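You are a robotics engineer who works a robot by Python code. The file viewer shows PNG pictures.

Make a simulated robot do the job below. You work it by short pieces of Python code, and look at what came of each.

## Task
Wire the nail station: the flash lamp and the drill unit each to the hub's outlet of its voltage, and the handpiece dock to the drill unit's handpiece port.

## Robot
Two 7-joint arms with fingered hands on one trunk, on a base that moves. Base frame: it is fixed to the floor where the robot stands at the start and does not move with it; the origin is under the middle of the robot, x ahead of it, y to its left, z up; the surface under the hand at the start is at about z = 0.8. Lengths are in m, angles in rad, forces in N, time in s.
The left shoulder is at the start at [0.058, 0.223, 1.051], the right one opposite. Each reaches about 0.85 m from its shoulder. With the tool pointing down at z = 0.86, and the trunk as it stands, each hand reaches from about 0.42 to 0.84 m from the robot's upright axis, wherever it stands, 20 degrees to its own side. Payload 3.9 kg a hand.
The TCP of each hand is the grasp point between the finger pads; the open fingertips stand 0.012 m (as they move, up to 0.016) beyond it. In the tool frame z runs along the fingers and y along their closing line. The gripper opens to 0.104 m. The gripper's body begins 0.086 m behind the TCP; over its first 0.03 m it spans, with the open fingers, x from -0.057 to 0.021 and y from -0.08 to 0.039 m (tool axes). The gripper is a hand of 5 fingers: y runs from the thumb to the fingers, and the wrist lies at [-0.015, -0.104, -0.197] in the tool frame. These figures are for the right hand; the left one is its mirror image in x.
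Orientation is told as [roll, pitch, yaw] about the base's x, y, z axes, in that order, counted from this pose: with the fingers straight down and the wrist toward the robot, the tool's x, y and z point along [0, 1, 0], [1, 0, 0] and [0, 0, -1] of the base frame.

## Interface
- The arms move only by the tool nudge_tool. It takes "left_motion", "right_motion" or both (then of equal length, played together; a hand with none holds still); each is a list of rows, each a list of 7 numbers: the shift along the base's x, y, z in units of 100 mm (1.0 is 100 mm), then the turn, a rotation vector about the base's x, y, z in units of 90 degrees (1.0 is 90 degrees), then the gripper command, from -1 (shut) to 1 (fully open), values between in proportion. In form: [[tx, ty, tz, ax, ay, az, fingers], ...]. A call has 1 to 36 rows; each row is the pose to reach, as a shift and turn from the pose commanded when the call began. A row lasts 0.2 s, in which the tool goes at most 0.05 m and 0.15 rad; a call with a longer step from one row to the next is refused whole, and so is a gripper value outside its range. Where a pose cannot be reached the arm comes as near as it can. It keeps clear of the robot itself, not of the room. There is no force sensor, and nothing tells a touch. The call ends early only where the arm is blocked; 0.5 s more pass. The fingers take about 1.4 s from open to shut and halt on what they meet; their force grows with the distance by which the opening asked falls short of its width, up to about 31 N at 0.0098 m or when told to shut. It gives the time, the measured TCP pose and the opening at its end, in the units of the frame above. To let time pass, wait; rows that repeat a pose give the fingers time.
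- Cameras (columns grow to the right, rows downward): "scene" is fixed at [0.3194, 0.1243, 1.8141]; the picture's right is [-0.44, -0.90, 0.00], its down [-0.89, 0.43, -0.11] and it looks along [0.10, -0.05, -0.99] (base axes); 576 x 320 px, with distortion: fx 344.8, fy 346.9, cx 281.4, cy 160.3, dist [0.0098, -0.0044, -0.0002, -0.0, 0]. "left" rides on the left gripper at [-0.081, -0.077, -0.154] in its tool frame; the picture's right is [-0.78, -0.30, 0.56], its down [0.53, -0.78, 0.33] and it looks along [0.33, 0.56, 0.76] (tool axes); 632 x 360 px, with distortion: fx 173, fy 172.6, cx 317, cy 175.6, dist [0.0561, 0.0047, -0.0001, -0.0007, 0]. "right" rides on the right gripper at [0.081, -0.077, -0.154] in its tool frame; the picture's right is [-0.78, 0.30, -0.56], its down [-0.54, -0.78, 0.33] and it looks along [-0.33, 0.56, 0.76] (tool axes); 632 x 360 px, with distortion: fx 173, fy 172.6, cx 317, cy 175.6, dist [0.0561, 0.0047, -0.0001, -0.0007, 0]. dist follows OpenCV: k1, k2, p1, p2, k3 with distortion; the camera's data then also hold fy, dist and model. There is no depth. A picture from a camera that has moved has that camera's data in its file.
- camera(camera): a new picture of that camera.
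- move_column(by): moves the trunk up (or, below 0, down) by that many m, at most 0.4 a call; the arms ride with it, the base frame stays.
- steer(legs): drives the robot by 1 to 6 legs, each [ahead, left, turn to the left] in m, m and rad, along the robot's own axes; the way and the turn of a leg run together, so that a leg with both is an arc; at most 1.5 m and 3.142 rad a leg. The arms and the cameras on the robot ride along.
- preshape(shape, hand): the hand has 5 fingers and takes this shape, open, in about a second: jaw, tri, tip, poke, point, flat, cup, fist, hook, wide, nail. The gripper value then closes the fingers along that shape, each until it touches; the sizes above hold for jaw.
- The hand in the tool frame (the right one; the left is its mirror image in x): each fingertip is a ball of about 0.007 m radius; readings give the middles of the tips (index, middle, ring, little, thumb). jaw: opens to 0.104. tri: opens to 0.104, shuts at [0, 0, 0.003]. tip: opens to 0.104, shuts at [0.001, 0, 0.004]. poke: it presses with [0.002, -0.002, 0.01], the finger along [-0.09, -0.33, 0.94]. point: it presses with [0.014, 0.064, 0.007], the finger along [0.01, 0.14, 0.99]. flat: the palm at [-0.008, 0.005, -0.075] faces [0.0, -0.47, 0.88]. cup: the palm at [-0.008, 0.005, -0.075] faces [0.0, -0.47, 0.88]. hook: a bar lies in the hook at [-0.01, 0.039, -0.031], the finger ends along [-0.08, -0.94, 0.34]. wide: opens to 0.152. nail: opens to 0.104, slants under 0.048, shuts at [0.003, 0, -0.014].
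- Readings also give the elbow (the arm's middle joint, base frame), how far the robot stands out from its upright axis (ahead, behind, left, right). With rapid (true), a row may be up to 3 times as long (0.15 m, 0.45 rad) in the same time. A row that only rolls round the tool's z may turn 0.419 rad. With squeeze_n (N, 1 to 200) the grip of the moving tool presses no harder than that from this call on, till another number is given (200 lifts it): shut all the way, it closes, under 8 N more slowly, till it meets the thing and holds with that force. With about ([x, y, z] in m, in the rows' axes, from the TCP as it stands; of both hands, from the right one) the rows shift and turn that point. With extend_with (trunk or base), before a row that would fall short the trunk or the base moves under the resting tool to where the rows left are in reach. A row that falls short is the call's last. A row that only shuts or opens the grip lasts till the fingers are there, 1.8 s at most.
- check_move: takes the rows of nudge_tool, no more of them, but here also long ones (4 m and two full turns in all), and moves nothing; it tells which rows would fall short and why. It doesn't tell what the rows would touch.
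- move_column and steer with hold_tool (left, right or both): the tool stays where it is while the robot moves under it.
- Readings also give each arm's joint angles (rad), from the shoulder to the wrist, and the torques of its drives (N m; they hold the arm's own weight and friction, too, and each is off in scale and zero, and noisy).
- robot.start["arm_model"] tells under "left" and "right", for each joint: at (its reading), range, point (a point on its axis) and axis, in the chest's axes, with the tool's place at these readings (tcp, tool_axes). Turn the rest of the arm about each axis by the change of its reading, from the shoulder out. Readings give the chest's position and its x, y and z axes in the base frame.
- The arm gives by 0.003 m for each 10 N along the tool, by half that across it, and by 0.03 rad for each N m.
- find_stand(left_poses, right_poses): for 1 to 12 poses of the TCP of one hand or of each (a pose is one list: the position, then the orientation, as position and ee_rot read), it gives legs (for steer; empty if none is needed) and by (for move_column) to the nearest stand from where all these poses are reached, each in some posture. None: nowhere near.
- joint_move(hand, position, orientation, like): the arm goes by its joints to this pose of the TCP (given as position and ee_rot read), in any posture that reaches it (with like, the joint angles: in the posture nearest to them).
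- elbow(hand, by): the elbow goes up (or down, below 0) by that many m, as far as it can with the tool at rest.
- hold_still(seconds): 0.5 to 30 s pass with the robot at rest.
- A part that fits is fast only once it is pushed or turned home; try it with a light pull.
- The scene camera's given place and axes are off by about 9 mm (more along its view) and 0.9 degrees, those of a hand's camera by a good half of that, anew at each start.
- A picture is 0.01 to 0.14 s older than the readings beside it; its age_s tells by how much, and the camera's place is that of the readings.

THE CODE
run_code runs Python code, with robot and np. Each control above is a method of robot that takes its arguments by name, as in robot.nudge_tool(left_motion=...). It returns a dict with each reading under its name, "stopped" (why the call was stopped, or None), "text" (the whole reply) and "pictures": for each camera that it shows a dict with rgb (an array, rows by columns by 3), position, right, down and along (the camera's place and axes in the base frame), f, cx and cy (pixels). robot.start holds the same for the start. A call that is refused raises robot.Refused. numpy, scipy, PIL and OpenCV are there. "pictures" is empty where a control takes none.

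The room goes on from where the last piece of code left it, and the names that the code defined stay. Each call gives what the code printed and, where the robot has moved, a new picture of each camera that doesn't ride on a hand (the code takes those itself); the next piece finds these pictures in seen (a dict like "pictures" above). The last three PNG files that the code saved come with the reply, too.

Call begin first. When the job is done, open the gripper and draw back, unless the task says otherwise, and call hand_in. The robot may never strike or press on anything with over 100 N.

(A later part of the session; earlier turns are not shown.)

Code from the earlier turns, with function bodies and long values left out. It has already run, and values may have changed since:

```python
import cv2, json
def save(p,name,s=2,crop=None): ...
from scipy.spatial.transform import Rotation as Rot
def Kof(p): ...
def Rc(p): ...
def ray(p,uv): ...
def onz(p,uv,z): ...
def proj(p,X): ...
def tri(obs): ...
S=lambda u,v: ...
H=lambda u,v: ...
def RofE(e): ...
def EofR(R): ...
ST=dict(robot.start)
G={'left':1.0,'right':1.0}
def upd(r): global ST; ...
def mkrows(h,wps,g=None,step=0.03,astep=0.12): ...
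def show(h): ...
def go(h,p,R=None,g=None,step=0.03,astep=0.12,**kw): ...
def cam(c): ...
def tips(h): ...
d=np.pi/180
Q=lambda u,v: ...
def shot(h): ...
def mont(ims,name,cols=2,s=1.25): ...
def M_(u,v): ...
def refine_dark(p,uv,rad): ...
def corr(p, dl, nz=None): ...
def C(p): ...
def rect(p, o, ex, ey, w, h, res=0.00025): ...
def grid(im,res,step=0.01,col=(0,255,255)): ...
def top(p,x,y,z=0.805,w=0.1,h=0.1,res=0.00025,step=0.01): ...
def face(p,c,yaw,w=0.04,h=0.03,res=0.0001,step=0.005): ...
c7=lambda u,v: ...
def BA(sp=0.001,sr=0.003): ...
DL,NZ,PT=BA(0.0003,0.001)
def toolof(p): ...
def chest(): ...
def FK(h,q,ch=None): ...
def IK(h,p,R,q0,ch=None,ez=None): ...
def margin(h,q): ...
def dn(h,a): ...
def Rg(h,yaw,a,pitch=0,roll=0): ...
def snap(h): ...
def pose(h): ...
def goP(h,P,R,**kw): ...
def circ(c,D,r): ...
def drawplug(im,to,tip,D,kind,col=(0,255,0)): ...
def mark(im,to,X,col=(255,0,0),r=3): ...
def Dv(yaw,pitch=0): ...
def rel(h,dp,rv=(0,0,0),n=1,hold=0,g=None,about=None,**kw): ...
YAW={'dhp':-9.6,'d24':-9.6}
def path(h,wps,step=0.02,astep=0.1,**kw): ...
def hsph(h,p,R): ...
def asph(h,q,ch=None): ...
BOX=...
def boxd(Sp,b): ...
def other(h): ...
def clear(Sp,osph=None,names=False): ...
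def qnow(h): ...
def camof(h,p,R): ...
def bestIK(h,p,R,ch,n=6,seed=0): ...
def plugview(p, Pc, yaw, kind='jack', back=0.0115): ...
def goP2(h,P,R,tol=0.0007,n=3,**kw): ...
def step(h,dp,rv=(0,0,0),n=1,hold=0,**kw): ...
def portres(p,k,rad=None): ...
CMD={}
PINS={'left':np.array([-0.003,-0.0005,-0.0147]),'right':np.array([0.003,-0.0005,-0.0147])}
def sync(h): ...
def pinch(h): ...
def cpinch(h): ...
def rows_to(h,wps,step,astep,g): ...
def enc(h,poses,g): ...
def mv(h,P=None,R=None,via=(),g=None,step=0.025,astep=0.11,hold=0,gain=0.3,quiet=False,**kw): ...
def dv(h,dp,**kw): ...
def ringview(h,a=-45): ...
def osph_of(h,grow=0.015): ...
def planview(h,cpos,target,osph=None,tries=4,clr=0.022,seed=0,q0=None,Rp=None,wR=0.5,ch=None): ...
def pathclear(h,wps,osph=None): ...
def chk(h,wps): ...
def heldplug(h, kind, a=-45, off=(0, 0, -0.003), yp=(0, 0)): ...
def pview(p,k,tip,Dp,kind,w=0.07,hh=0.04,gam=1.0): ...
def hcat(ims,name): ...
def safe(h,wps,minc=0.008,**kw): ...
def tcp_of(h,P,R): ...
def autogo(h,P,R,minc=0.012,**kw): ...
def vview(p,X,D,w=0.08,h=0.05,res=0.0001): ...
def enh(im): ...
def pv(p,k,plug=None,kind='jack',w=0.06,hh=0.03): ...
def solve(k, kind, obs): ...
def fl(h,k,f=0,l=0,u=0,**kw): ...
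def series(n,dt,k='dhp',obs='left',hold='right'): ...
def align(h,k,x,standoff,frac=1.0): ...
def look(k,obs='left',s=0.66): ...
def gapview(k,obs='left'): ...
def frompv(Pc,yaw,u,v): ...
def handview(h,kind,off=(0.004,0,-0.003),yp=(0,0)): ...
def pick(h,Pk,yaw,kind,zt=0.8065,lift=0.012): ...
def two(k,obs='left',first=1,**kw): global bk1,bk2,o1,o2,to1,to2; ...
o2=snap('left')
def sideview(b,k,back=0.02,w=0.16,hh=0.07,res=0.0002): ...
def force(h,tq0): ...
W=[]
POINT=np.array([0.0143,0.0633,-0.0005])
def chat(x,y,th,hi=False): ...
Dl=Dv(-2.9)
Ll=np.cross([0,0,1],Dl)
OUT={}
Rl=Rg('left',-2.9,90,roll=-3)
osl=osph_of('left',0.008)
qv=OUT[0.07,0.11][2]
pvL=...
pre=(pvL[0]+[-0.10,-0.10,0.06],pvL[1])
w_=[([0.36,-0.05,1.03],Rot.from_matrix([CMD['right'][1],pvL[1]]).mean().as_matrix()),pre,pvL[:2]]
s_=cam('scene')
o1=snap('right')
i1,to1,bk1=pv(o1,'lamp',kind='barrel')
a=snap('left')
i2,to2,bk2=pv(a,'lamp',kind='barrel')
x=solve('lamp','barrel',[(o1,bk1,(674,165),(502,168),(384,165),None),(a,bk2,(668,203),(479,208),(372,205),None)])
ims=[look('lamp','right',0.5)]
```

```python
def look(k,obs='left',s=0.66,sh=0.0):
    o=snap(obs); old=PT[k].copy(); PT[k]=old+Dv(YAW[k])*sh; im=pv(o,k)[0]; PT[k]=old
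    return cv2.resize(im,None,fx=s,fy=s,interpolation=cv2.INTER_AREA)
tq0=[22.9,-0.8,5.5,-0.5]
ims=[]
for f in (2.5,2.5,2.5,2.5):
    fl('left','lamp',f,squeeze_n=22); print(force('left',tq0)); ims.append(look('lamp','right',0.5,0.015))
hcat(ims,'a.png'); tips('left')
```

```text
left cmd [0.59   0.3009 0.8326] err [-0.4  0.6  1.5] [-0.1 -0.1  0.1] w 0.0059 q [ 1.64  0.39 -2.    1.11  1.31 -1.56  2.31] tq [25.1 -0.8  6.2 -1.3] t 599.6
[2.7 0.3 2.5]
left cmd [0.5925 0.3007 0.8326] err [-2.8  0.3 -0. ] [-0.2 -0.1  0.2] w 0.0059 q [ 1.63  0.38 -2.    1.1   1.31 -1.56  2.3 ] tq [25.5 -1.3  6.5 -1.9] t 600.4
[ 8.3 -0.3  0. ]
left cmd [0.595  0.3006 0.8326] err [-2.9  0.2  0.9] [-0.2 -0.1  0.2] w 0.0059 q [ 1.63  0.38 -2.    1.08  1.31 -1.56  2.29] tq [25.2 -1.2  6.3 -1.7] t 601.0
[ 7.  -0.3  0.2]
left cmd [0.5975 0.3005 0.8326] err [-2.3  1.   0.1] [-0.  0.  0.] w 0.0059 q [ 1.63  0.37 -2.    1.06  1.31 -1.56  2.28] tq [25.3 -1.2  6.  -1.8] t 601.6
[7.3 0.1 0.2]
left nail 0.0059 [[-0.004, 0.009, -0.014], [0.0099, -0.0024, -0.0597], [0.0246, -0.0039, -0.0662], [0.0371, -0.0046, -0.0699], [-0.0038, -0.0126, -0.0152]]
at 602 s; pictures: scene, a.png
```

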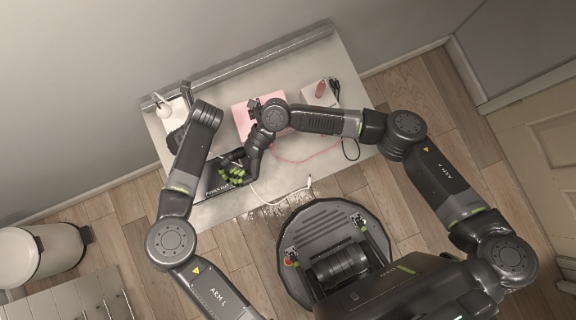

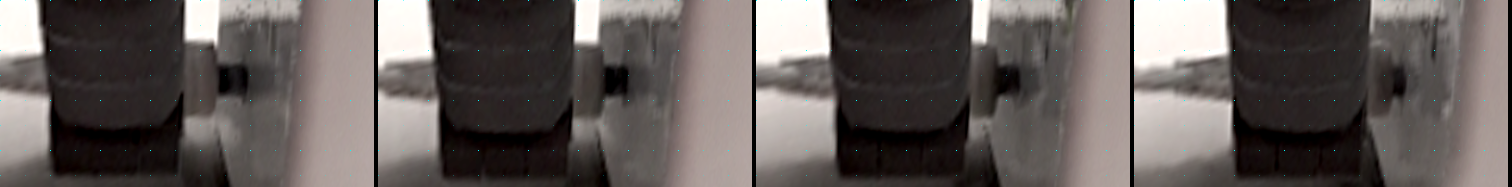

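```python
ims=[]
for f in (2.5,2.5,2.5,2.5):
    fl('left','lamp',f); F=force('left',tq0); print(F); ims.append(look('lamp','right',0.5,0.025))
    if F[0]>16: break
hcat(ims,'a.png'); tips('left')
```

```text
left cmd [0.6    0.3004 0.8326] err [-2.5  0.8 -1.1] [-0.1 -0.1  0.1] w 0.0059 q [ 1.62  0.36 -2.    1.05  1.31 -1.56  2.27] tq [25.9 -1.3  6.6 -1.9] t 602.3
[ 8.4 -0.4  0.8]
left cmd [0.6025 0.3002 0.8326] err [-1.9  1.5  0.1] [-0.1 -0.   0.1] w 0.0059 q [ 1.62  0.35 -2.    1.03  1.31 -1.55  2.26] tq [25.1 -0.9  5.6 -1.2] t 602.8
[2.7 0.3 2.2]
left cmd [0.605  0.3001 0.8326] err [-1.7  0.8  0.7] [-0.1 -0.1  0. ] w 0.0059 q [ 1.62  0.35 -2.    1.01  1.31 -1.55  2.25] tq [26.2 -0.7  5.7 -1. ] t 603.3
[-1.2  0.6  6.2]
left cmd [0.6075 0.3    0.8326] err [-1.3  0.3  0.8] [-0.  -0.1  0. ] w 0.0055 q [ 1.62  0.34 -1.99  0.99  1.31 -1.55  2.24] tq [26.3 -0.7  5.7 -1. ] t 603.9
[-1.7  0.5  6.5]
left nail 0.0055 [[-0.004, 0.009, -0.014], [0.0099, -0.0024, -0.0597], [0.0246, -0.0039, -0.0662], [0.0371, -0.0046, -0.0699], [-0.0038, -0.0126, -0.0152]]
at 604 s; pictures: scene, a.png
```

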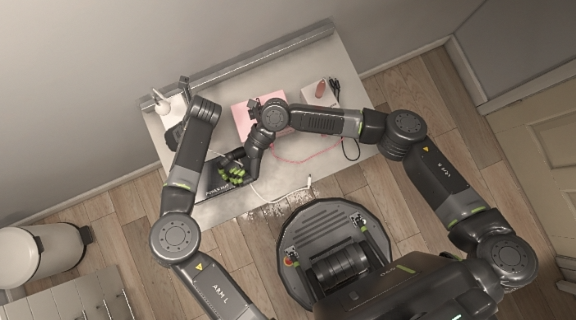

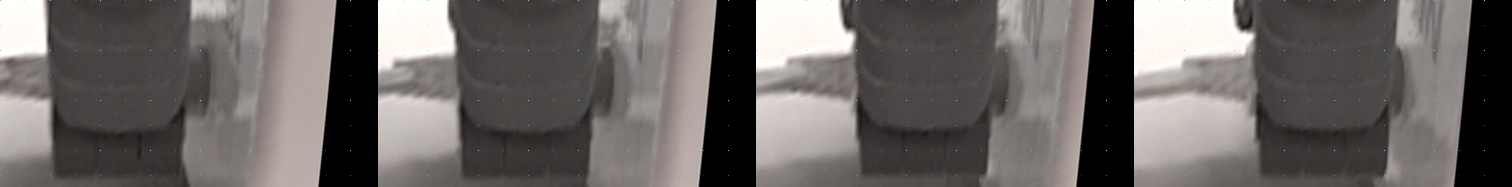

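```python
a=snap('left'); o=snap('right'); s_=cam('scene')
hcat([a['rgb'],top(a,0.67,0.295,z=0.864,w=0.13,h=0.14,res=0.0004,step=0.01),cv2.resize(o['rgb'][40:220,0:220],None,fx=2,fy=2,interpolation=cv2.INTER_CUBIC)],'a.png')
```

```text
at 604 s; pictures: a.png
```

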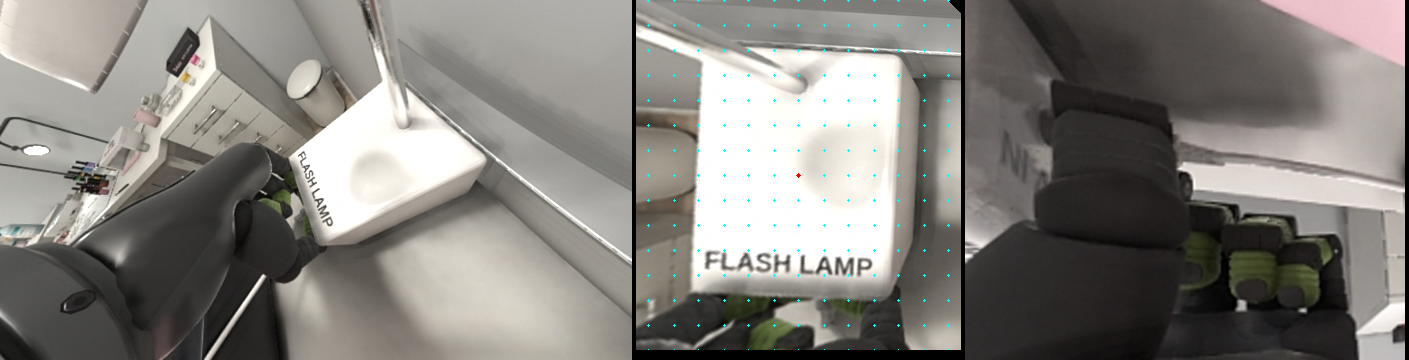

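```python
PT['lamp']=PT['lamp']+Dl*0.015
for k in ('lamp','lamphead','neck'):
    c,hs,yw=BOX[k]; BOX[k]=(list(np.array(c)+[0.015,0,0]),hs,yw)
fl('left','lamp',-4); print(force('left',tq0))
fl('left','lamp',1.5,quiet=True)
mv('left',g=-0.6,gain=0,quiet=True)
dv('left',[-0.012,0,0.05],via=[(cpinch('left')+[-0.003,0,0.02],None)],step=0.012)
o=snap('right'); hcat([pv(o,'lamp')[0],o['rgb']],'a.png')
```

```text
left cmd [0.6035 0.3002 0.8326] err [ 1.7 -0.5  0.7] [-0.2 -0.2  0.1] w 0.0053 q [ 1.62  0.35 -1.99  1.02  1.3  -1.55  2.25] tq [23.7  0.1  4.4 -0.1] t 604.5
[-8.5  1.6  5.6]
left cmd [0.593  0.3001 0.8826] err [-0.8  1.4  1.7] [-0.2 -0.1  0.1] w 0.0211 q [ 1.72  0.41 -1.98  1.14  1.34 -1.63  2.27] tq [23.8 -1.   5.7 -0.9] t 608.0
at 608 s; pictures: scene, a.png
```

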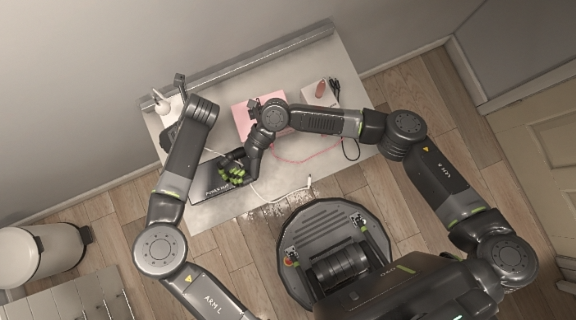

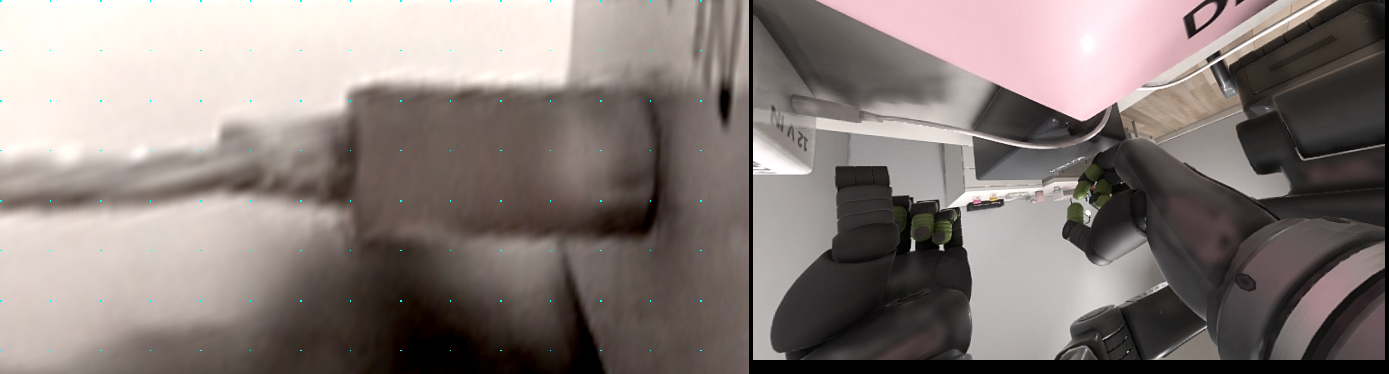

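```python
BOX['plugL']=([0.598,0.3,0.829],[0.025,0.008,0.008],-2.9)
safe('right',[pre,w_[0],([0.38,-0.08,0.98],RofE([0,-5*d,0]))])
b=snap('right')
hcat([b['rgb'],top(b,0.37,0.08,z=0.805,w=0.3,h=0.16,res=0.00045,step=0.01)],'a.png')
safe('left',[([0.56,0.33,0.93],Rg('left',-20,90)),([0.50,0.40,0.96],Rg('left',-70,90))])
pg=planview('left',PT['lamp']-Dl*0.004+Ll*0.085+[0,0,0.055],PT['lamp'],tries=6)
```

```text
path clearance {'hub': (0.022, 1), 'drill': (0.024, 8)}
every row is in reach
right cmd [ 0.38 -0.08  0.98] err [ 1.1 -2.4 -0.6] [-0.2  0.3  0.1] w 0.0058 q [ 1.61  0.79 -1.5   2.45  0.87 -1.67  1.6 ] tq [ 9.8 -0.6  5.7  0.1] t 615.3
path clearance {'lamp': (0.025, 0), 'lamphead': (0.024, 4)}
every row is in reach
left cmd [0.5  0.4  0.96] err [-1.4 -0.   1.9] [ 0.1 -0.2 -0.3] w 0.0211 q [ 2.08  1.18 -2.1   1.94  1.06 -1.12  1.25] tq [13.8 -4.1  8.4 -0.1] t 618.0
view cost 0.041 q [ 1.35  0.75 -1.65  1.06 -0.34  0.99 -0.92] tcp [0.613  0.203  0.8942] e [  96.   49. -140.] cam [0.6175 0.3827 0.8855] clear {'hub': (0.021, 5), 'lamp': (0.028, 4)}
at 618 s; pictures: scene, a.png
```

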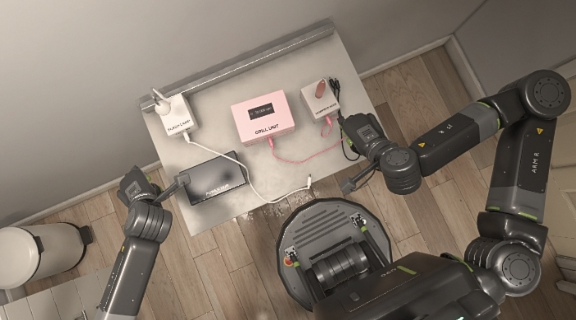

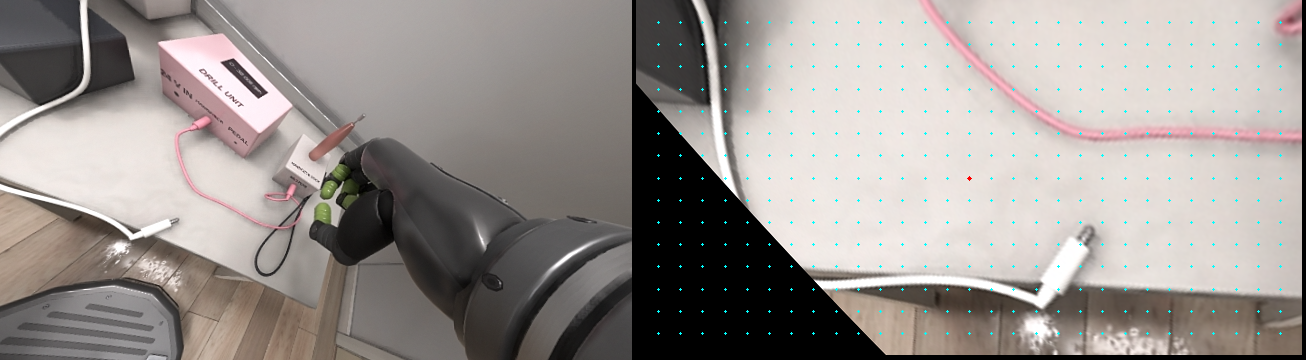

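```python
mv('left',cpinch('left')+[0,0,0.04],quiet=True)
upd(robot.steer(legs=[[-0.13,-0.06,0]])); sync('left');sync('right'); print(ST['robot x, y, heading'],cpinch('left'),cpinch('right'))
mv('right',[0.27,-0.3,1.0],quiet=True)
Pw=np.array([0.333,0.0355,0.805])
safe('left',[([0.35,0.15,0.98],Rg('left',-50,90)),(Pw+[0,0.003,0.055],Rg('left',-34,90))])
mv('left',gain=0.5)
a=snap('left'); hcat([plugview(a,Pw,-34,'barrel'),a['rgb']],'a.png')
```

```text
[-0.1355, -0.0192, -0.002] [0.3698 0.3396 1.0026] [ 0.2522 -0.1388  0.9795]
path clearance {}
every row is in reach
left cmd [0.333  0.0385 0.86  ] err [ 1.3  2.3 -3.4] [ 0.2  0.2 -0.1] w 0.0211 q [ 1.72  0.17 -1.99  1.69  1.23 -1.69  2.53] tq [21.   0.   6.2  0.7] t 627.6
left cmd [0.3334 0.0392 0.859 ] err [ 1.   1.7 -2.3] [ 0.2  0.1 -0. ] w 0.0211 q [ 1.72  0.17 -1.99  1.69  1.23 -1.69  2.53] tq [20.5 -0.6  6.5  0.3] t 627.8
at 628 s; pictures: scene, a.png
```

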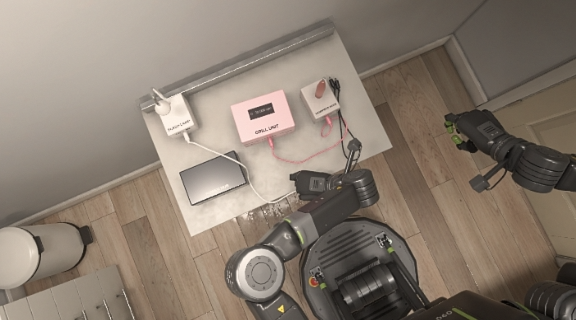

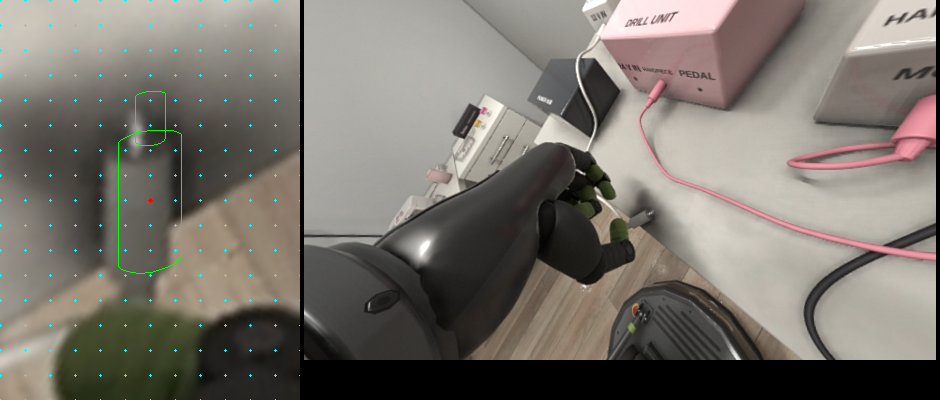

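```python
Pk=frompv(Pw,-34,138,226); print(Pk)
pick('left',Pk,-34,'barrel',lift=0.012)
```

```text
[0.33   0.0404 0.805 ]
left cmd [0.33   0.0404 0.812 ] err [ 0.7  0.7 -0.1] [ 0.1 -0.2 -0. ] w 0.0211 q [ 1.63  0.15 -2.03  1.66  1.14 -1.65  2.57] tq [19.9 -1.   5.9  0.6] t 630.0
left cmd [0.33   0.0404 0.8065] err [0.5 1.  1.8] [-0.2 -0.1  0. ] w 0.0216 q [ 1.63  0.14 -2.05  1.65  1.15 -1.62  2.58] tq [18.4 -0.5  6.   0.8] t 630.7
left nail 0.0216 [[-0.0032, 0.0177, -0.0139], [0.0091, -0.0046, -0.0476], [0.0252, -0.0068, -0.0556], [0.0361, -0.0082, -0.0617], [-0.0032, -0.0187, -0.0155]]
left cmd [0.33   0.0404 0.8185] err [ 0.4 -0.3  1.1] [-0.4  0.  -0.1] w 0.0083 q [ 1.64  0.15 -2.03  1.66  1.16 -1.64  2.57] tq [20.7 -0.6  6.7  0.7] t 632.7
left nail 0.0083 [[-0.0033, 0.01, -0.0145], [0.0075, -0.0045, -0.0556], [0.0249, -0.006, -0.063], [0.0363, -0.007, -0.0679], [-0.0015, -0.0134, -0.016]]
at 633 s; pictures: scene, a.png
```

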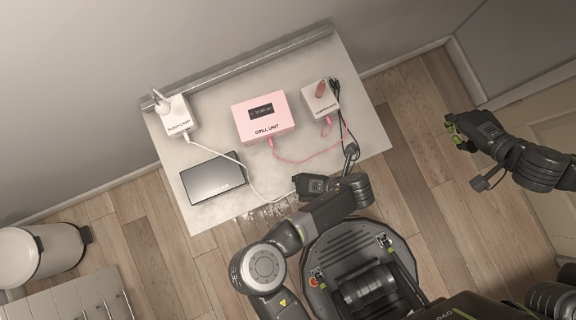

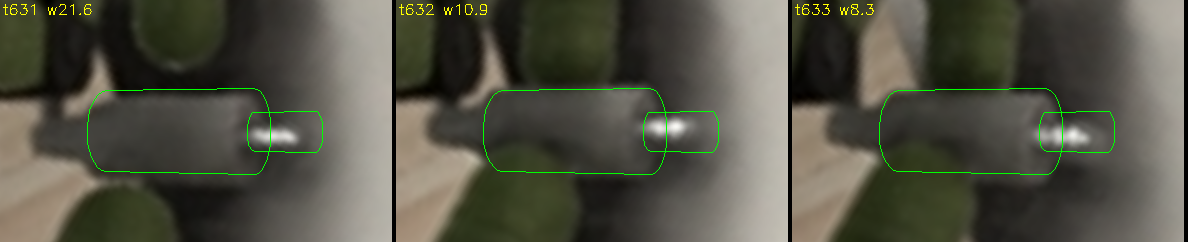

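```python
for k in ('h12','h24','h9','h5'): YAW[k]=-4.0
Dh=Dv(-4.0); Lh=np.cross([0,0,1],Dh); c0=np.array([0.4015,0.198,0.829])
for k,s in (('h9',0.0243),('h24',0.062),('h12',0.1),('h5',0.1375)): PT[k]=c0+Lh*s
hcat([enh(face(W[3],PT['h12']-Lh*0.02,-4*d,0.17,0.075,0.0002,0.005))],'b.png')
Rk=Rg('left',-4,90,roll=-20)
wps=[([0.33,0.045,0.86],None),([0.335,0.17,0.875],Rg('left',-20,90)),([0.345,0.305,0.86],Rg('left',-4,90,roll=-10)),(PT['h12']-Dh*0.055+[0,0,0.006],Rk)]
pathclear('left',wps); assert chk('left',wps+[(PT['h12']-Dh*0.01+[0,0,0.004],Rk)])
mv('left',*wps[-1],via=wps[:-1],step=0.012,squeeze_n=8); tips('left')
a=snap('left'); hcat([handview('left','barrel'),a['rgb']],'a.png')
```

```text
path clearance {'table': (0.009, 0)}
every row is in reach
left cmd [0.3536 0.3016 0.835 ] err [ 1.3  1.3 -1.4] [-0.2 -0.2  0.2] w 0.0079 q [ 1.69  0.89 -1.99  1.66  1.35 -1.39  2.33] tq [17.7 -0.7  7.6  1. ] t 639.1
left nail 0.0079 [[-0.0033, 0.01, -0.0145], [0.0082, -0.0019, -0.0595], [0.0251, -0.0034, -0.0642], [0.0371, -0.0045, -0.0702], [-0.004, -0.0115, -0.0142]]
at 639 s; pictures: scene, b.png, a.png
```

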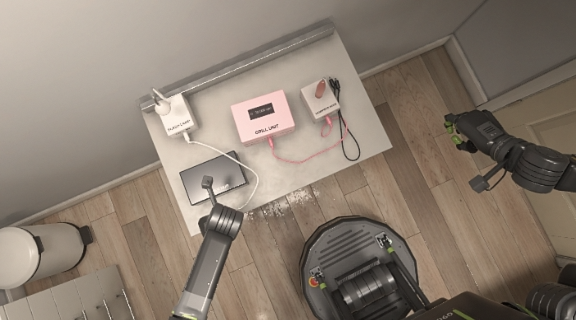

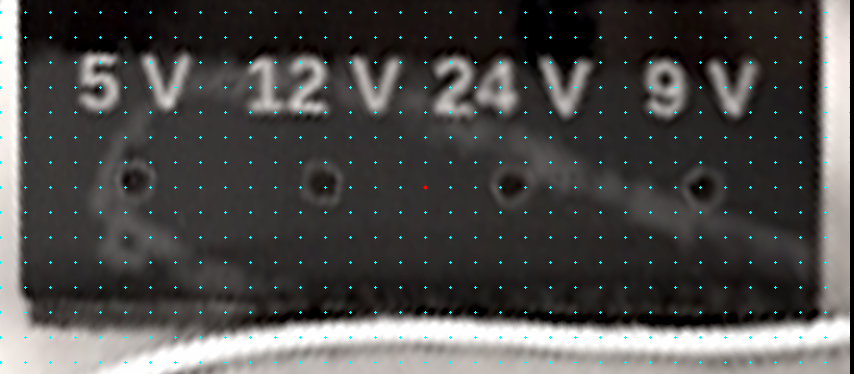

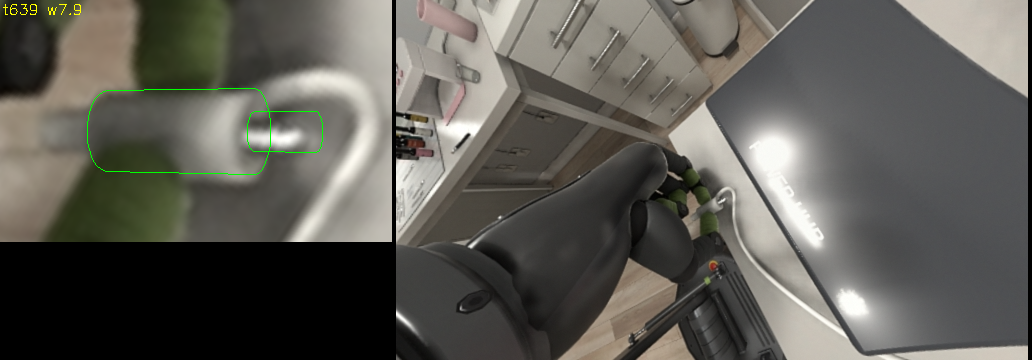

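```python
for k in ('h12','h24','h9','h5'): PT[k]=PT[k]+Lh*0.001; YAW[k]=-4.5
Dh=Dv(-4.5); Lh=np.cross([0,0,1],Dh)
mv('left',PT['h12']-Dh*0.040+[0,0,0.004],Rk,step=0.008)
BOX['wcord']=([0.385,0.195,0.835],[0.03,0.012,0.035],0)
tg=PT['h12']-Dh*0.012
qa=np.array([0.73,0.25,-0.98,1.33,2.16,-0.97,1.87])
pv1=planview('right',PT['h12']-Dh*0.05-Lh*0.16+[0,0,0.025],tg,tries=5,clr=0.018,q0=qa)
pv2=planview('right',PT['h12']-Dh*0.035-Lh*0.11+[0,0,0.10],tg,q0=pv1[2],Rp=pv1[1],tries=3,clr=0.018)
two('h12',obs='right',kind='barrel'); hcat([o1['rgb'],o2['rgb']],'b.png')
```

```text
left cmd [0.3687 0.3019 0.833 ] err [0.1 1.6 2.5] [-0.2 -0.1  0.1] w 0.0079 q [ 1.68  0.86 -1.98  1.59  1.36 -1.39  2.29] tq [17.8 -1.2  7.2  0.4] t 639.9
view cost 0.002 q [ 0.96 -0.06 -1.48  1.11  2.45 -0.61  1.72] tcp [0.2319 0.2904 0.8728] e [-153.   60.  127.] cam [0.346  0.1425 0.8543] clear {'table': (0.026, 8), 'wcord': (0.03, 8)}
view cost 0.191 q [ 1.21 -0.16 -1.58  1.08  1.76 -0.9   2.23] tcp [0.2381 0.2794 0.828 ] e [ -8.  80. -77.] cam [0.3641 0.1835 0.9288] clear {}
via [0. 0. 0.] 0 clear 0.026
via [0. 0. 0.] 0 clear 0.024
port expected [[640. 187.]] [[645. 187.]]
left nail 0.0079 [[-0.0033, 0.01, -0.0145], [0.0082, -0.0019, -0.0595], [0.0251, -0.0034, -0.0642], [0.0371, -0.0045, -0.0702], [-0.004, -0.0115, -0.0142]]
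at 648 s; pictures: scene, a.png, b.png
```

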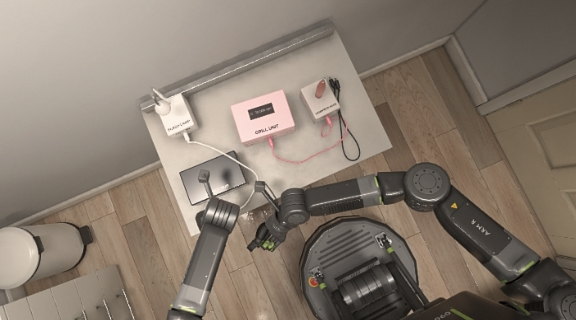

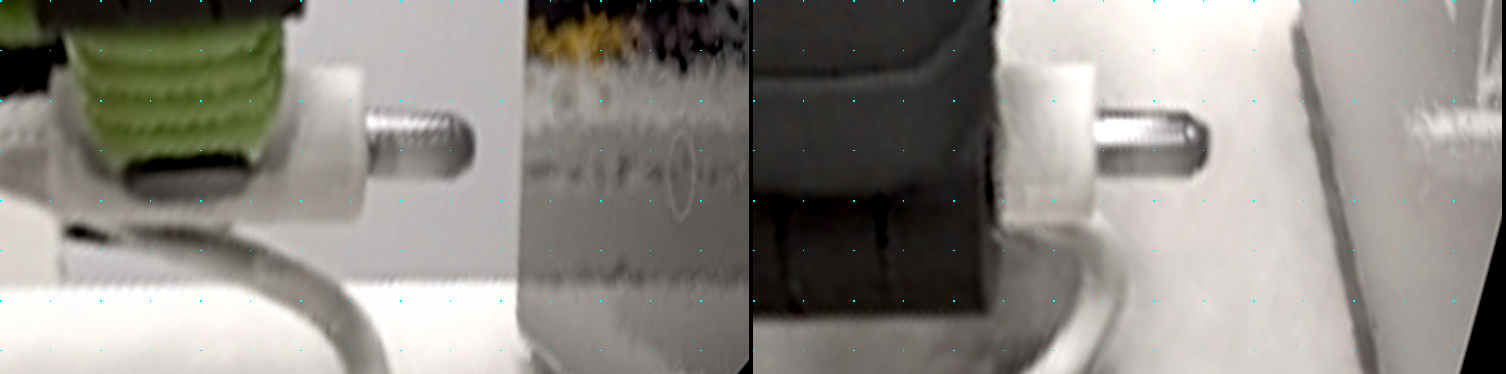

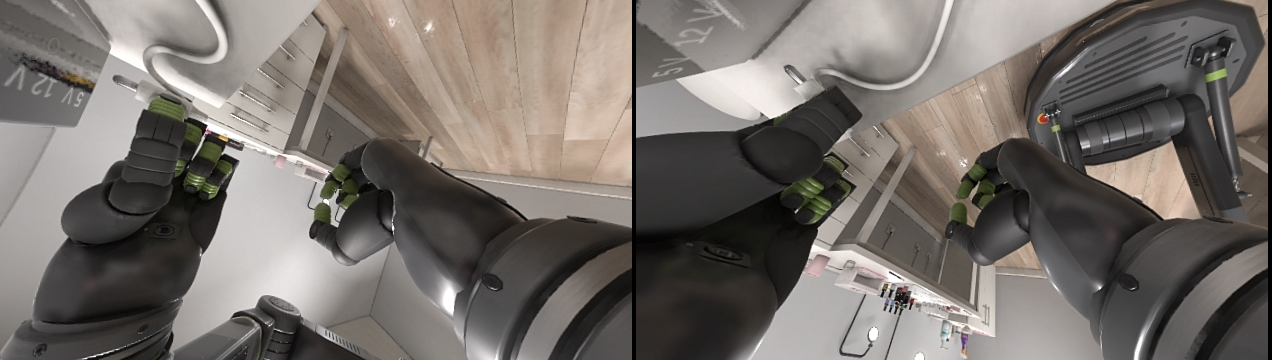

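```python
def hp(im,s=12,gain=5):
    f=im.astype(np.float32).mean(2); f=(f-cv2.GaussianBlur(f,(0,0),s))*gain+128
    return np.repeat(np.clip(f,0,255).astype(np.uint8)[...,None],3,2)
def face0(p,k,sh=0,w=0.08,h=0.07,res=0.0002):
    yw=YAW[k]*d; return rect(p,PT[k]+Dv(YAW[k])*sh+[0,0,0.005],[np.sin(yw),-np.cos(yw),0],[0,0,-1],w,h,res)
hcat([grid(hp(face0(o,'h12',0.003)),0.0002,0.005) for o in (o1,o2)]+[hp(pv(o2,'h12')[0][:,450:],20,4)],'a.png')
```

```text
at 648 s; pictures: a.png
```

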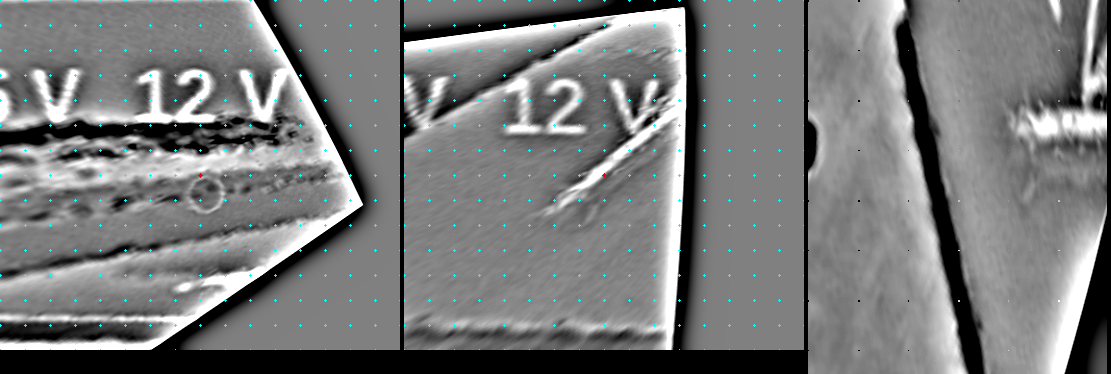

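```python
def facept(k,u,v,sh=0,w=0.08,h=0.07,res=0.0002):
    yw=YAW[k]*d; return PT[k]+Dv(YAW[k])*sh+[0,0,0.005]+np.array([np.sin(yw),-np.cos(yw),0])*(u*res-w/2)-np.array([0,0,1])*(v*res-h/2)
po1=to1(facept('h12',205,193,0.003))[0]; po2=to2(facept('h12',180,204,0.003))[0]; print(po1,po2)
x=solve('h12','barrel',[(o1,bk1,(681,177),(475,144),(360,143),(60,146)),(o2,bk2,tuple(po2),(458,143),(341,143),None)])
align('left','h12',x,3.5,0.5)
for k in ('h12','h24','h9','h5'): PT[k]=PT[k]+Dh*0.002
two('h12',obs='right',first=2,kind='barrel')
hcat([grid(hp(face0(o,'h12',0.001)),0.0002,0.005) for o in (o1,o2)],'b.png')
```

```text
[680.2851 171.6693] [670.8167 162.8389]
tip fwd/left/up mm [-17.55  -1.01   2.83] yaw,pitch [-0.8  0.6] res 0.13
left cmd [0.3828 0.3021 0.831 ] err [-1.   0.1  0.5] [-0.  -0.1 -0.2] w 0.0079 q [ 1.7   0.82 -2.    1.53  1.39 -1.38  2.26] tq [19.8 -1.4  7.5  0.4] t 649.5
via [0. 0. 0.] 0 clear 0.024
port expected [[639. 187.]] [[644. 187.]]
left nail 0.0079 [[-0.0033, 0.01, -0.0145], [0.0082, -0.0019, -0.0595], [0.0251, -0.0034, -0.0642], [0.0371, -0.0045, -0.0702], [-0.004, -0.0115, -0.0142]]
at 652 s; pictures: scene, a.png, b.png
```

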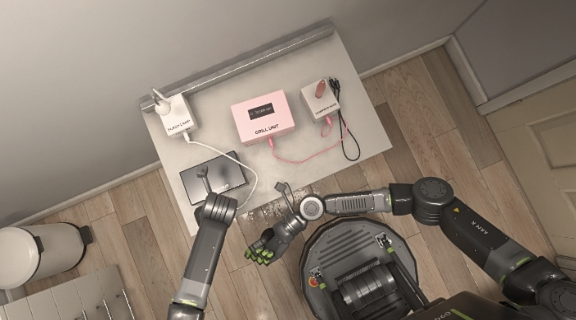

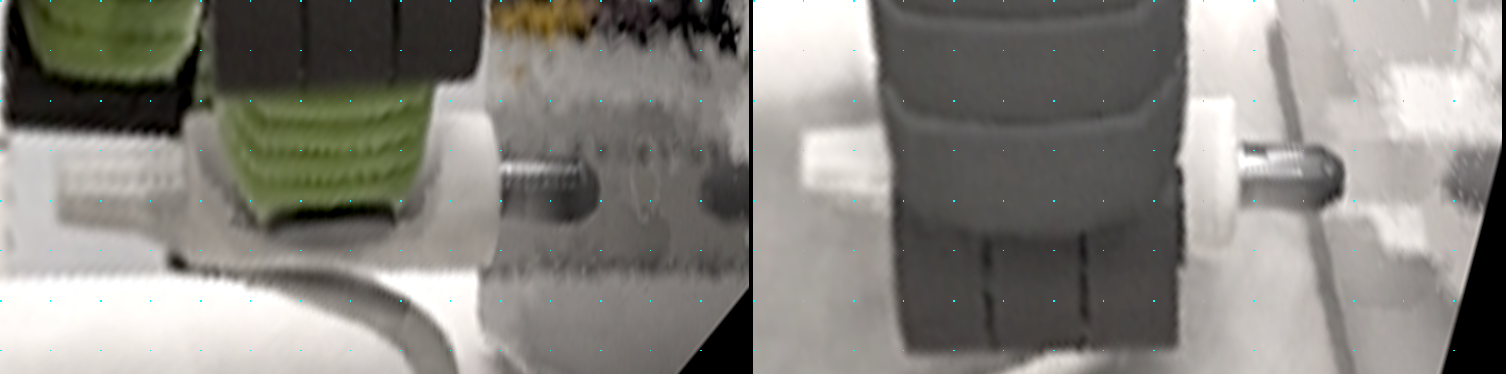

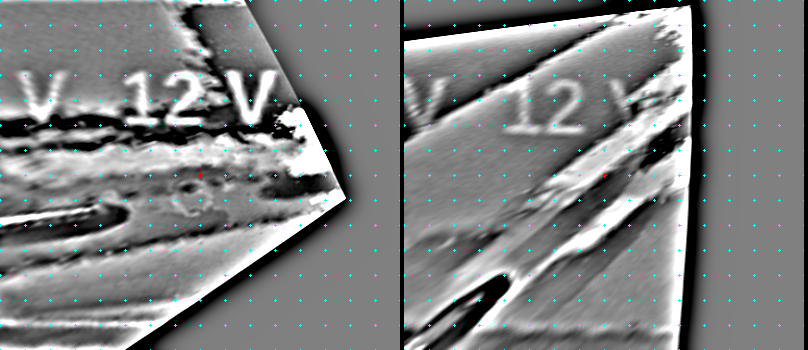

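```python
fl('left','h12',1,0.8,0.5); tq0=ST['left_joint torques'][:4]
ims=[]
for f in (3,3,3):
    fl('left','h12',f); print(force('left',tq0)); ims.append(look('h12','right',0.66,0.01))
hcat(ims,'a.png'); tips('left')
```

```text
left cmd [0.3838 0.3028 0.8315] err [-1.1 -1.1 -0.3] [-0.1 -0.  -0.2] w 0.0079 q [ 1.7   0.82 -2.    1.53  1.39 -1.38  2.26] tq [19.9 -1.4  7.2 -0.1] t 652.2
left cmd [0.3868 0.3026 0.8315] err [ 0.1 -0.4  0.2] [-0.1  0.  -0.2] w 0.0079 q [ 1.7   0.81 -1.99  1.52  1.4  -1.38  2.26] tq [19.  -1.2  7.4  0.3] t 652.8
[-1.3 -0.3 -0.4]
left cmd [0.3898 0.3023 0.8315] err [-1.8  0.4 -0.5] [-0.3  0.  -0.3] w 0.0079 q [ 1.7   0.8  -1.99  1.5   1.4  -1.38  2.25] tq [21.  -1.   7.9  0.3] t 653.5
[-3.1  0.1  4.3]
left cmd [0.3928 0.3021 0.8315] err [-1.1  0.3  0.2] [-0.2  0.  -0. ] w 0.0078 q [ 1.69  0.8  -1.99  1.49  1.4  -1.38  2.24] tq [20.8 -1.7  8.3 -0.2] t 654.4
[ 1.2 -0.7  1.3]
left nail 0.0078 [[-0.0033, 0.01, -0.0145], [0.0082, -0.0019, -0.0595], [0.0251, -0.0034, -0.0642], [0.0371, -0.0045, -0.0702], [-0.0018, -0.012, -0.0149]]
at 654 s; pictures: scene, a.png
```

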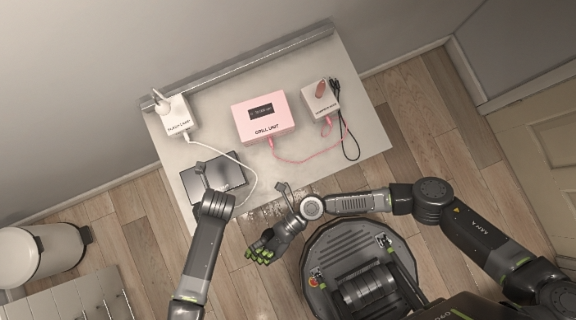

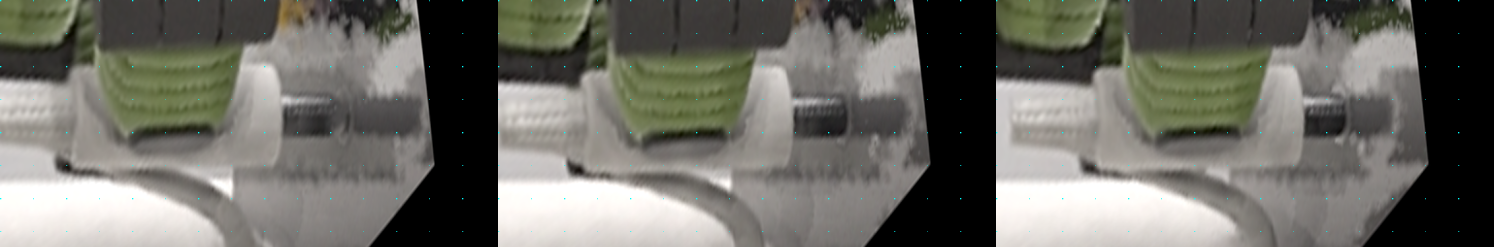

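```python
ims=[]
for f in (3,2.5,2.5,2):
    fl('left','h12',f,squeeze_n=22); F=force('left',tq0); print(F); ims.append(look('h12','right',0.5,0.012))
hcat(ims,'a.png'); tips('left')
```

```text
left cmd [0.3958 0.3019 0.8315] err [-2.8  1.2  0.1] [-0.2  0.1  0.1] w 0.0062 q [ 1.69  0.79 -1.98  1.47  1.4  -1.38  2.23] tq [22.5 -2.2 10.  -0.8] t 655.1
[ 4.6 -1.4  3. ]
left cmd [0.3983 0.3017 0.8315] err [-3.3  1.9 -0.3] [-0.1  0.2  0.1] w 0.0063 q [ 1.69  0.78 -1.98  1.46  1.41 -1.38  2.23] tq [23.  -2.4 10.3 -0.4] t 655.8
[ 3.5 -1.9  4.5]
left cmd [0.4008 0.3015 0.8315] err [-2.4  0.6  0.4] [-0.1  0.1  0. ] w 0.0063 q [ 1.68  0.78 -1.98  1.45  1.41 -1.38  2.22] tq [22.9 -2.5 10.2 -0.4] t 656.4
[ 3.6 -2.   4.2]
left cmd [0.4028 0.3013 0.8315] err [-2.4  0.8 -1.5] [-0.1  0.2 -0. ] w 0.0063 q [ 1.68  0.77 -1.98  1.44  1.41 -1.38  2.22] tq [22.9 -2.8 10.6 -0.5] t 657.0
[ 4.8 -2.5  3.7]
left nail 0.0063 [[-0.0037, 0.0094, -0.0132], [0.0085, -0.0018, -0.058], [0.0251, -0.0034, -0.0642], [0.0371, -0.0045, -0.0702], [0.0006, -0.01, -0.0155]]
at 657 s; pictures: scene, a.png
```

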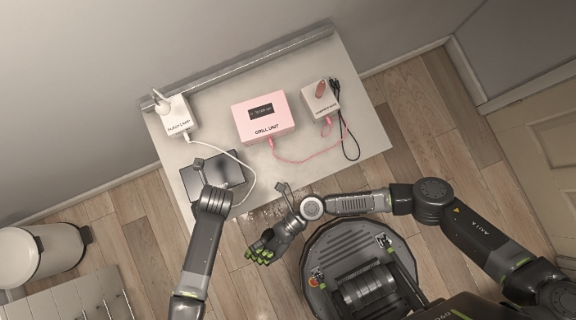

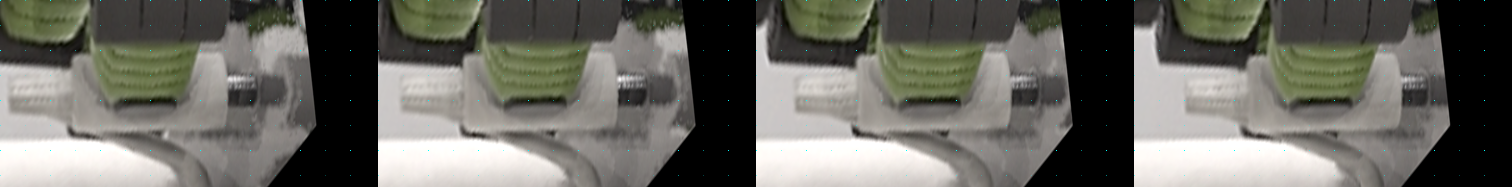

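```python
fl('left','h12',-2.5,quiet=True)
mv('left',g=-0.6,gain=0,quiet=True)
N_=CMD['left'][1]@dn('left',90)[1]
dv('left',-Dh*0.008+N_*0.05,step=0.012,quiet=True)
for k in ('h12','h24','h9','h5'): PT[k]=PT[k]+Dh*0.006
BOX['hub']=([0.467,0.274,0.835],[0.05,0.081,0.036],-4.5); BOX['plugW']=([0.395,0.3,0.826],[0.025,0.008,0.01],-4.5)
o=snap('right'); ims=[pv(o,'h12')[0]]
autogo('right',np.array([0.30,-0.15,1.0]),RofE([0,-5*d,0]),quiet=True)
autogo('left',np.array([0.40,0.42,0.98]),Rg('left',-70,90),quiet=True)
upd(robot.steer(legs=[[0.11,0.1,0]])); sync('left');sync('right'); print(ST['robot x, y, heading'],cpinch('left'),cpinch('right'))
BOX['wcord2']=([0.52,0.26,0.85],[0.07,0.012,0.028],30)
pg=planview('left',PT['lamp']-Dl*0.004+Ll*0.10+[0,0,0.07],PT['lamp'],tries=4,q0=pg[2],Rp=pg[1],wR=0.2)
autogo('left',pg[0],pg[1],minc=0.015)
o=snap('left'); ims.append(pv(o,'lamp')[0]); hcat(ims,'a.png')
```

```text
via [0. 0. 0.] 0 clear 0.04
via [-0.03  0.    0.  ] 0 clear 0.014
[-0.0296, 0.082, 0.001] [0.5117 0.5189 0.9794] [ 0.411  -0.0499  1.001 ]
view cost 0.008 q [ 1.37  0.58 -1.58  0.72 -0.31  1.46 -0.79] tcp [0.5833 0.2263 0.9362] e [  95.   35. -153.] cam [0.62   0.3989 0.9005] clear {'lamphead': (0.022, 2), 'wcord2': (0.022, 4)}
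via [0. 0. 0.] 0 clear 0.02
left cmd [0.5793 0.2404 0.9331] err [-1.4  0.2 -0.5] [ 0.1 -0.1  0.1] w 0.0216 q [ 1.22  0.57 -1.17  0.75  2.49 -1.51  2.48] tq [22.9  0.6  5.1  3. ] t 675.9
at 676 s; pictures: scene, a.png
```

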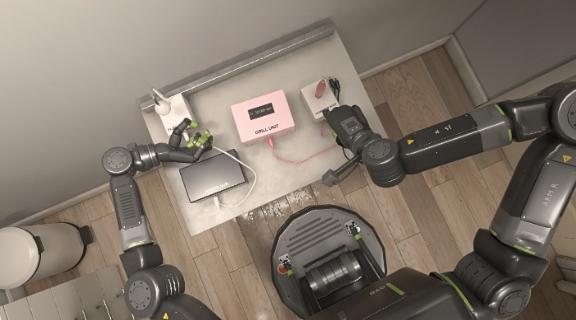

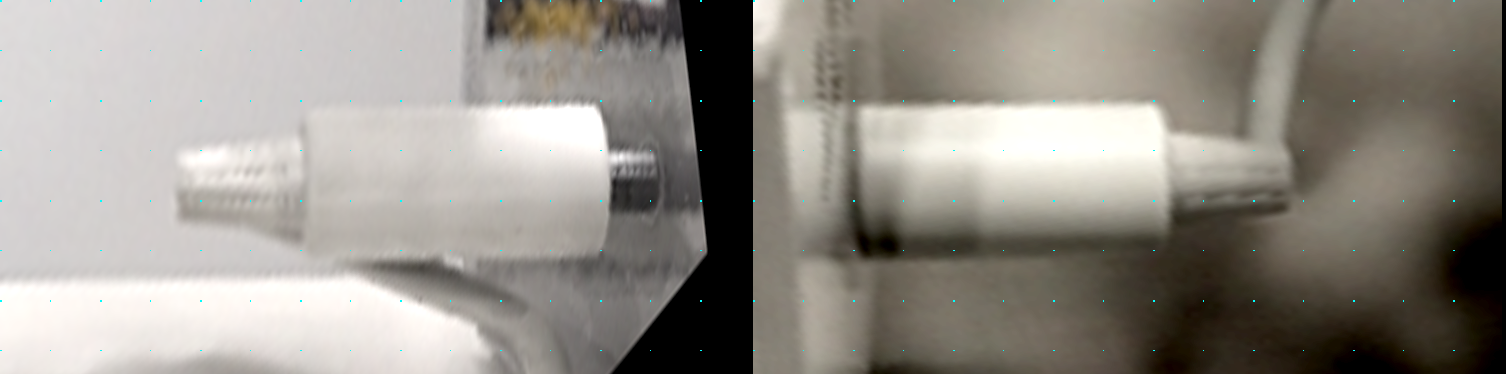

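```python
autogo('left',np.array([0.45,0.48,1.0]),Rg('left',-80,90),minc=0.015,quiet=True)
autogo('right',np.array([0.44,-0.25,0.93]),RofE([0,0,0]),quiet=True); b1=snap('right')
autogo('right',np.array([0.60,-0.26,0.90]),RofE([0,0,10*d]),quiet=True); b2=snap('right')
hcat([top(b1,0.44,-0.13,z=0.803,w=0.26,h=0.28,res=0.0004,step=0.02),top(b2,0.57,-0.17,z=0.805,w=0.18,h=0.2,res=0.0003,step=0.01)],'a.png')
```

```text
via [0. 0. 0.] 0 clear 0.024
via [0. 0. 0.] 0 clear 0.049
via [0. 0. 0.] 0 clear 0.063
at 687 s; pictures: scene, a.png
```

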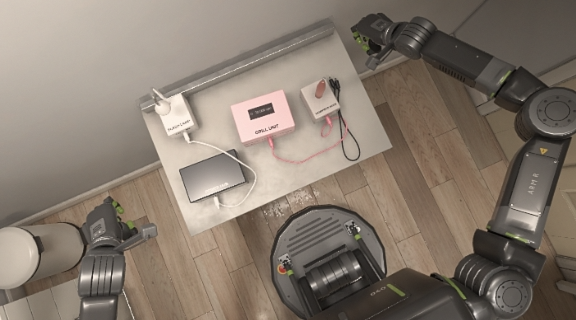

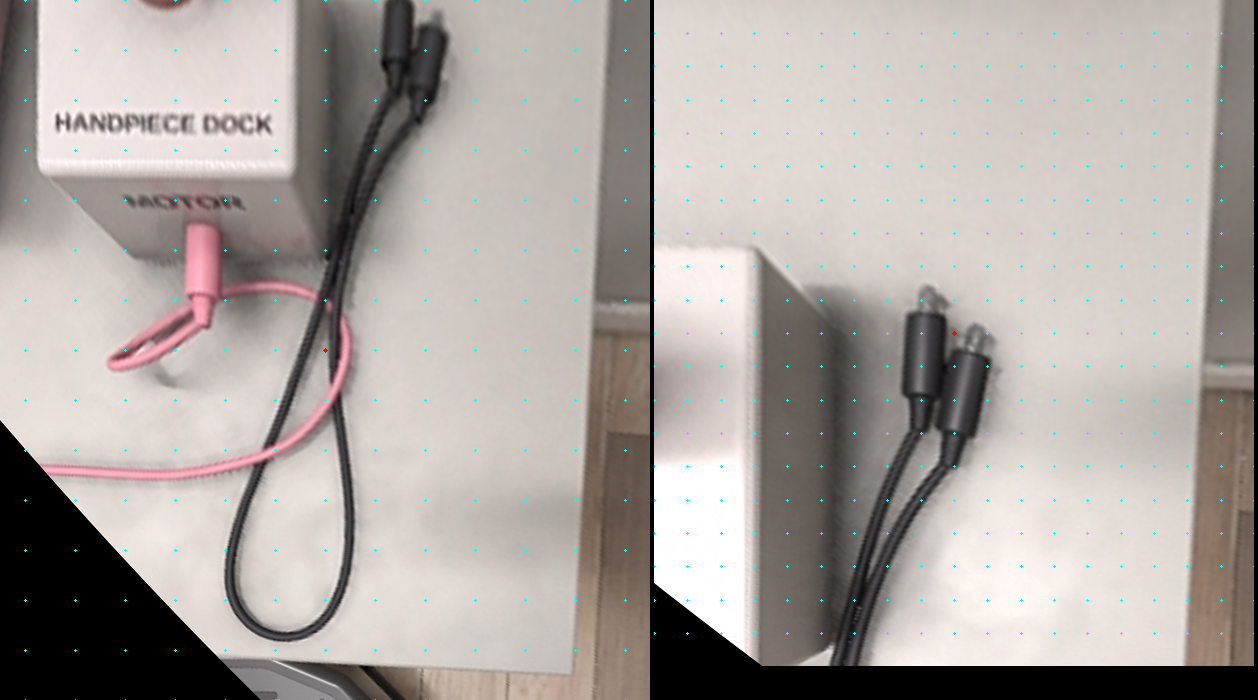

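```python
dv('right',[-0.05,0,0.04],quiet=True)
upd(robot.preshape(shape='point',hand='right')); G['right']=1; PINS['right']=POINT.copy()
R_=RofE([0,0,-10*d]); Pc=np.array([0.5535,-0.173,0])
assert chk('right',[(Pc+[0,0,0.88],R_),(Pc+[0,0,0.815],R_),([0.605,-0.215,0.815],R_)])
mv('right',Pc+[0,0,0.85],R_,via=[(Pc+[0,-0.02,0.90],R_)],quiet=True); mv('right',Pc+[0,0,0.83],quiet=True)
mv('right',Pc+[0,0,0.8205],step=0.005); tq0=ST['right_joint torques'][:4]
mv('right',Pc+[0,0,0.816],step=0.002,gain=0,hold=1); print(force('right',tq0))
mv('right',[0.60,-0.203,0.816],via=[([0.575,-0.182,0.816],None)],step=0.004,gain=0); print(force('right',tq0))
dv('right',[0,-0.03,0.06],via=[(cpinch('right')+[0,0,0.02],None)],quiet=True)
b=snap('right'); hcat([top(b,0.58,-0.18,z=0.805,w=0.15,h=0.15,res=0.0003,step=0.01)],'a.png')
```

```text
every row is in reach
right cmd [ 0.5535 -0.173   0.8205] err [ 1.1  0.7 -0.2] [-0.   0.1  0. ] w 0.0002 q [ 1.72  0.89 -2.14  1.88  0.72 -0.95  1.58] tq [12.  -1.1  6.7  0.4] t 693.0
right cmd [ 0.5535 -0.173   0.816 ] err [1.8 0.7 1.2] [-0.  -0.2  0.1] w 0.0961 q [ 1.71  0.88 -2.13  1.87  0.71 -0.95  1.59] tq [10.6 -0.1  5.8  0.7] t 694.0
[-2.8 -1.5 -0.3]
right cmd [ 0.6   -0.203  0.816] err [ 1.8 -0.7  1. ] [-0.  -0.1  0.1] w 0.0961 q [ 1.69  0.85 -2.13  1.66  0.83 -0.81  1.43] tq [13.2 -0.5  6.7  0.1] t 697.9
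[-1.2 -1.2  2.4]
at 699 s; pictures: scene, a.png
```

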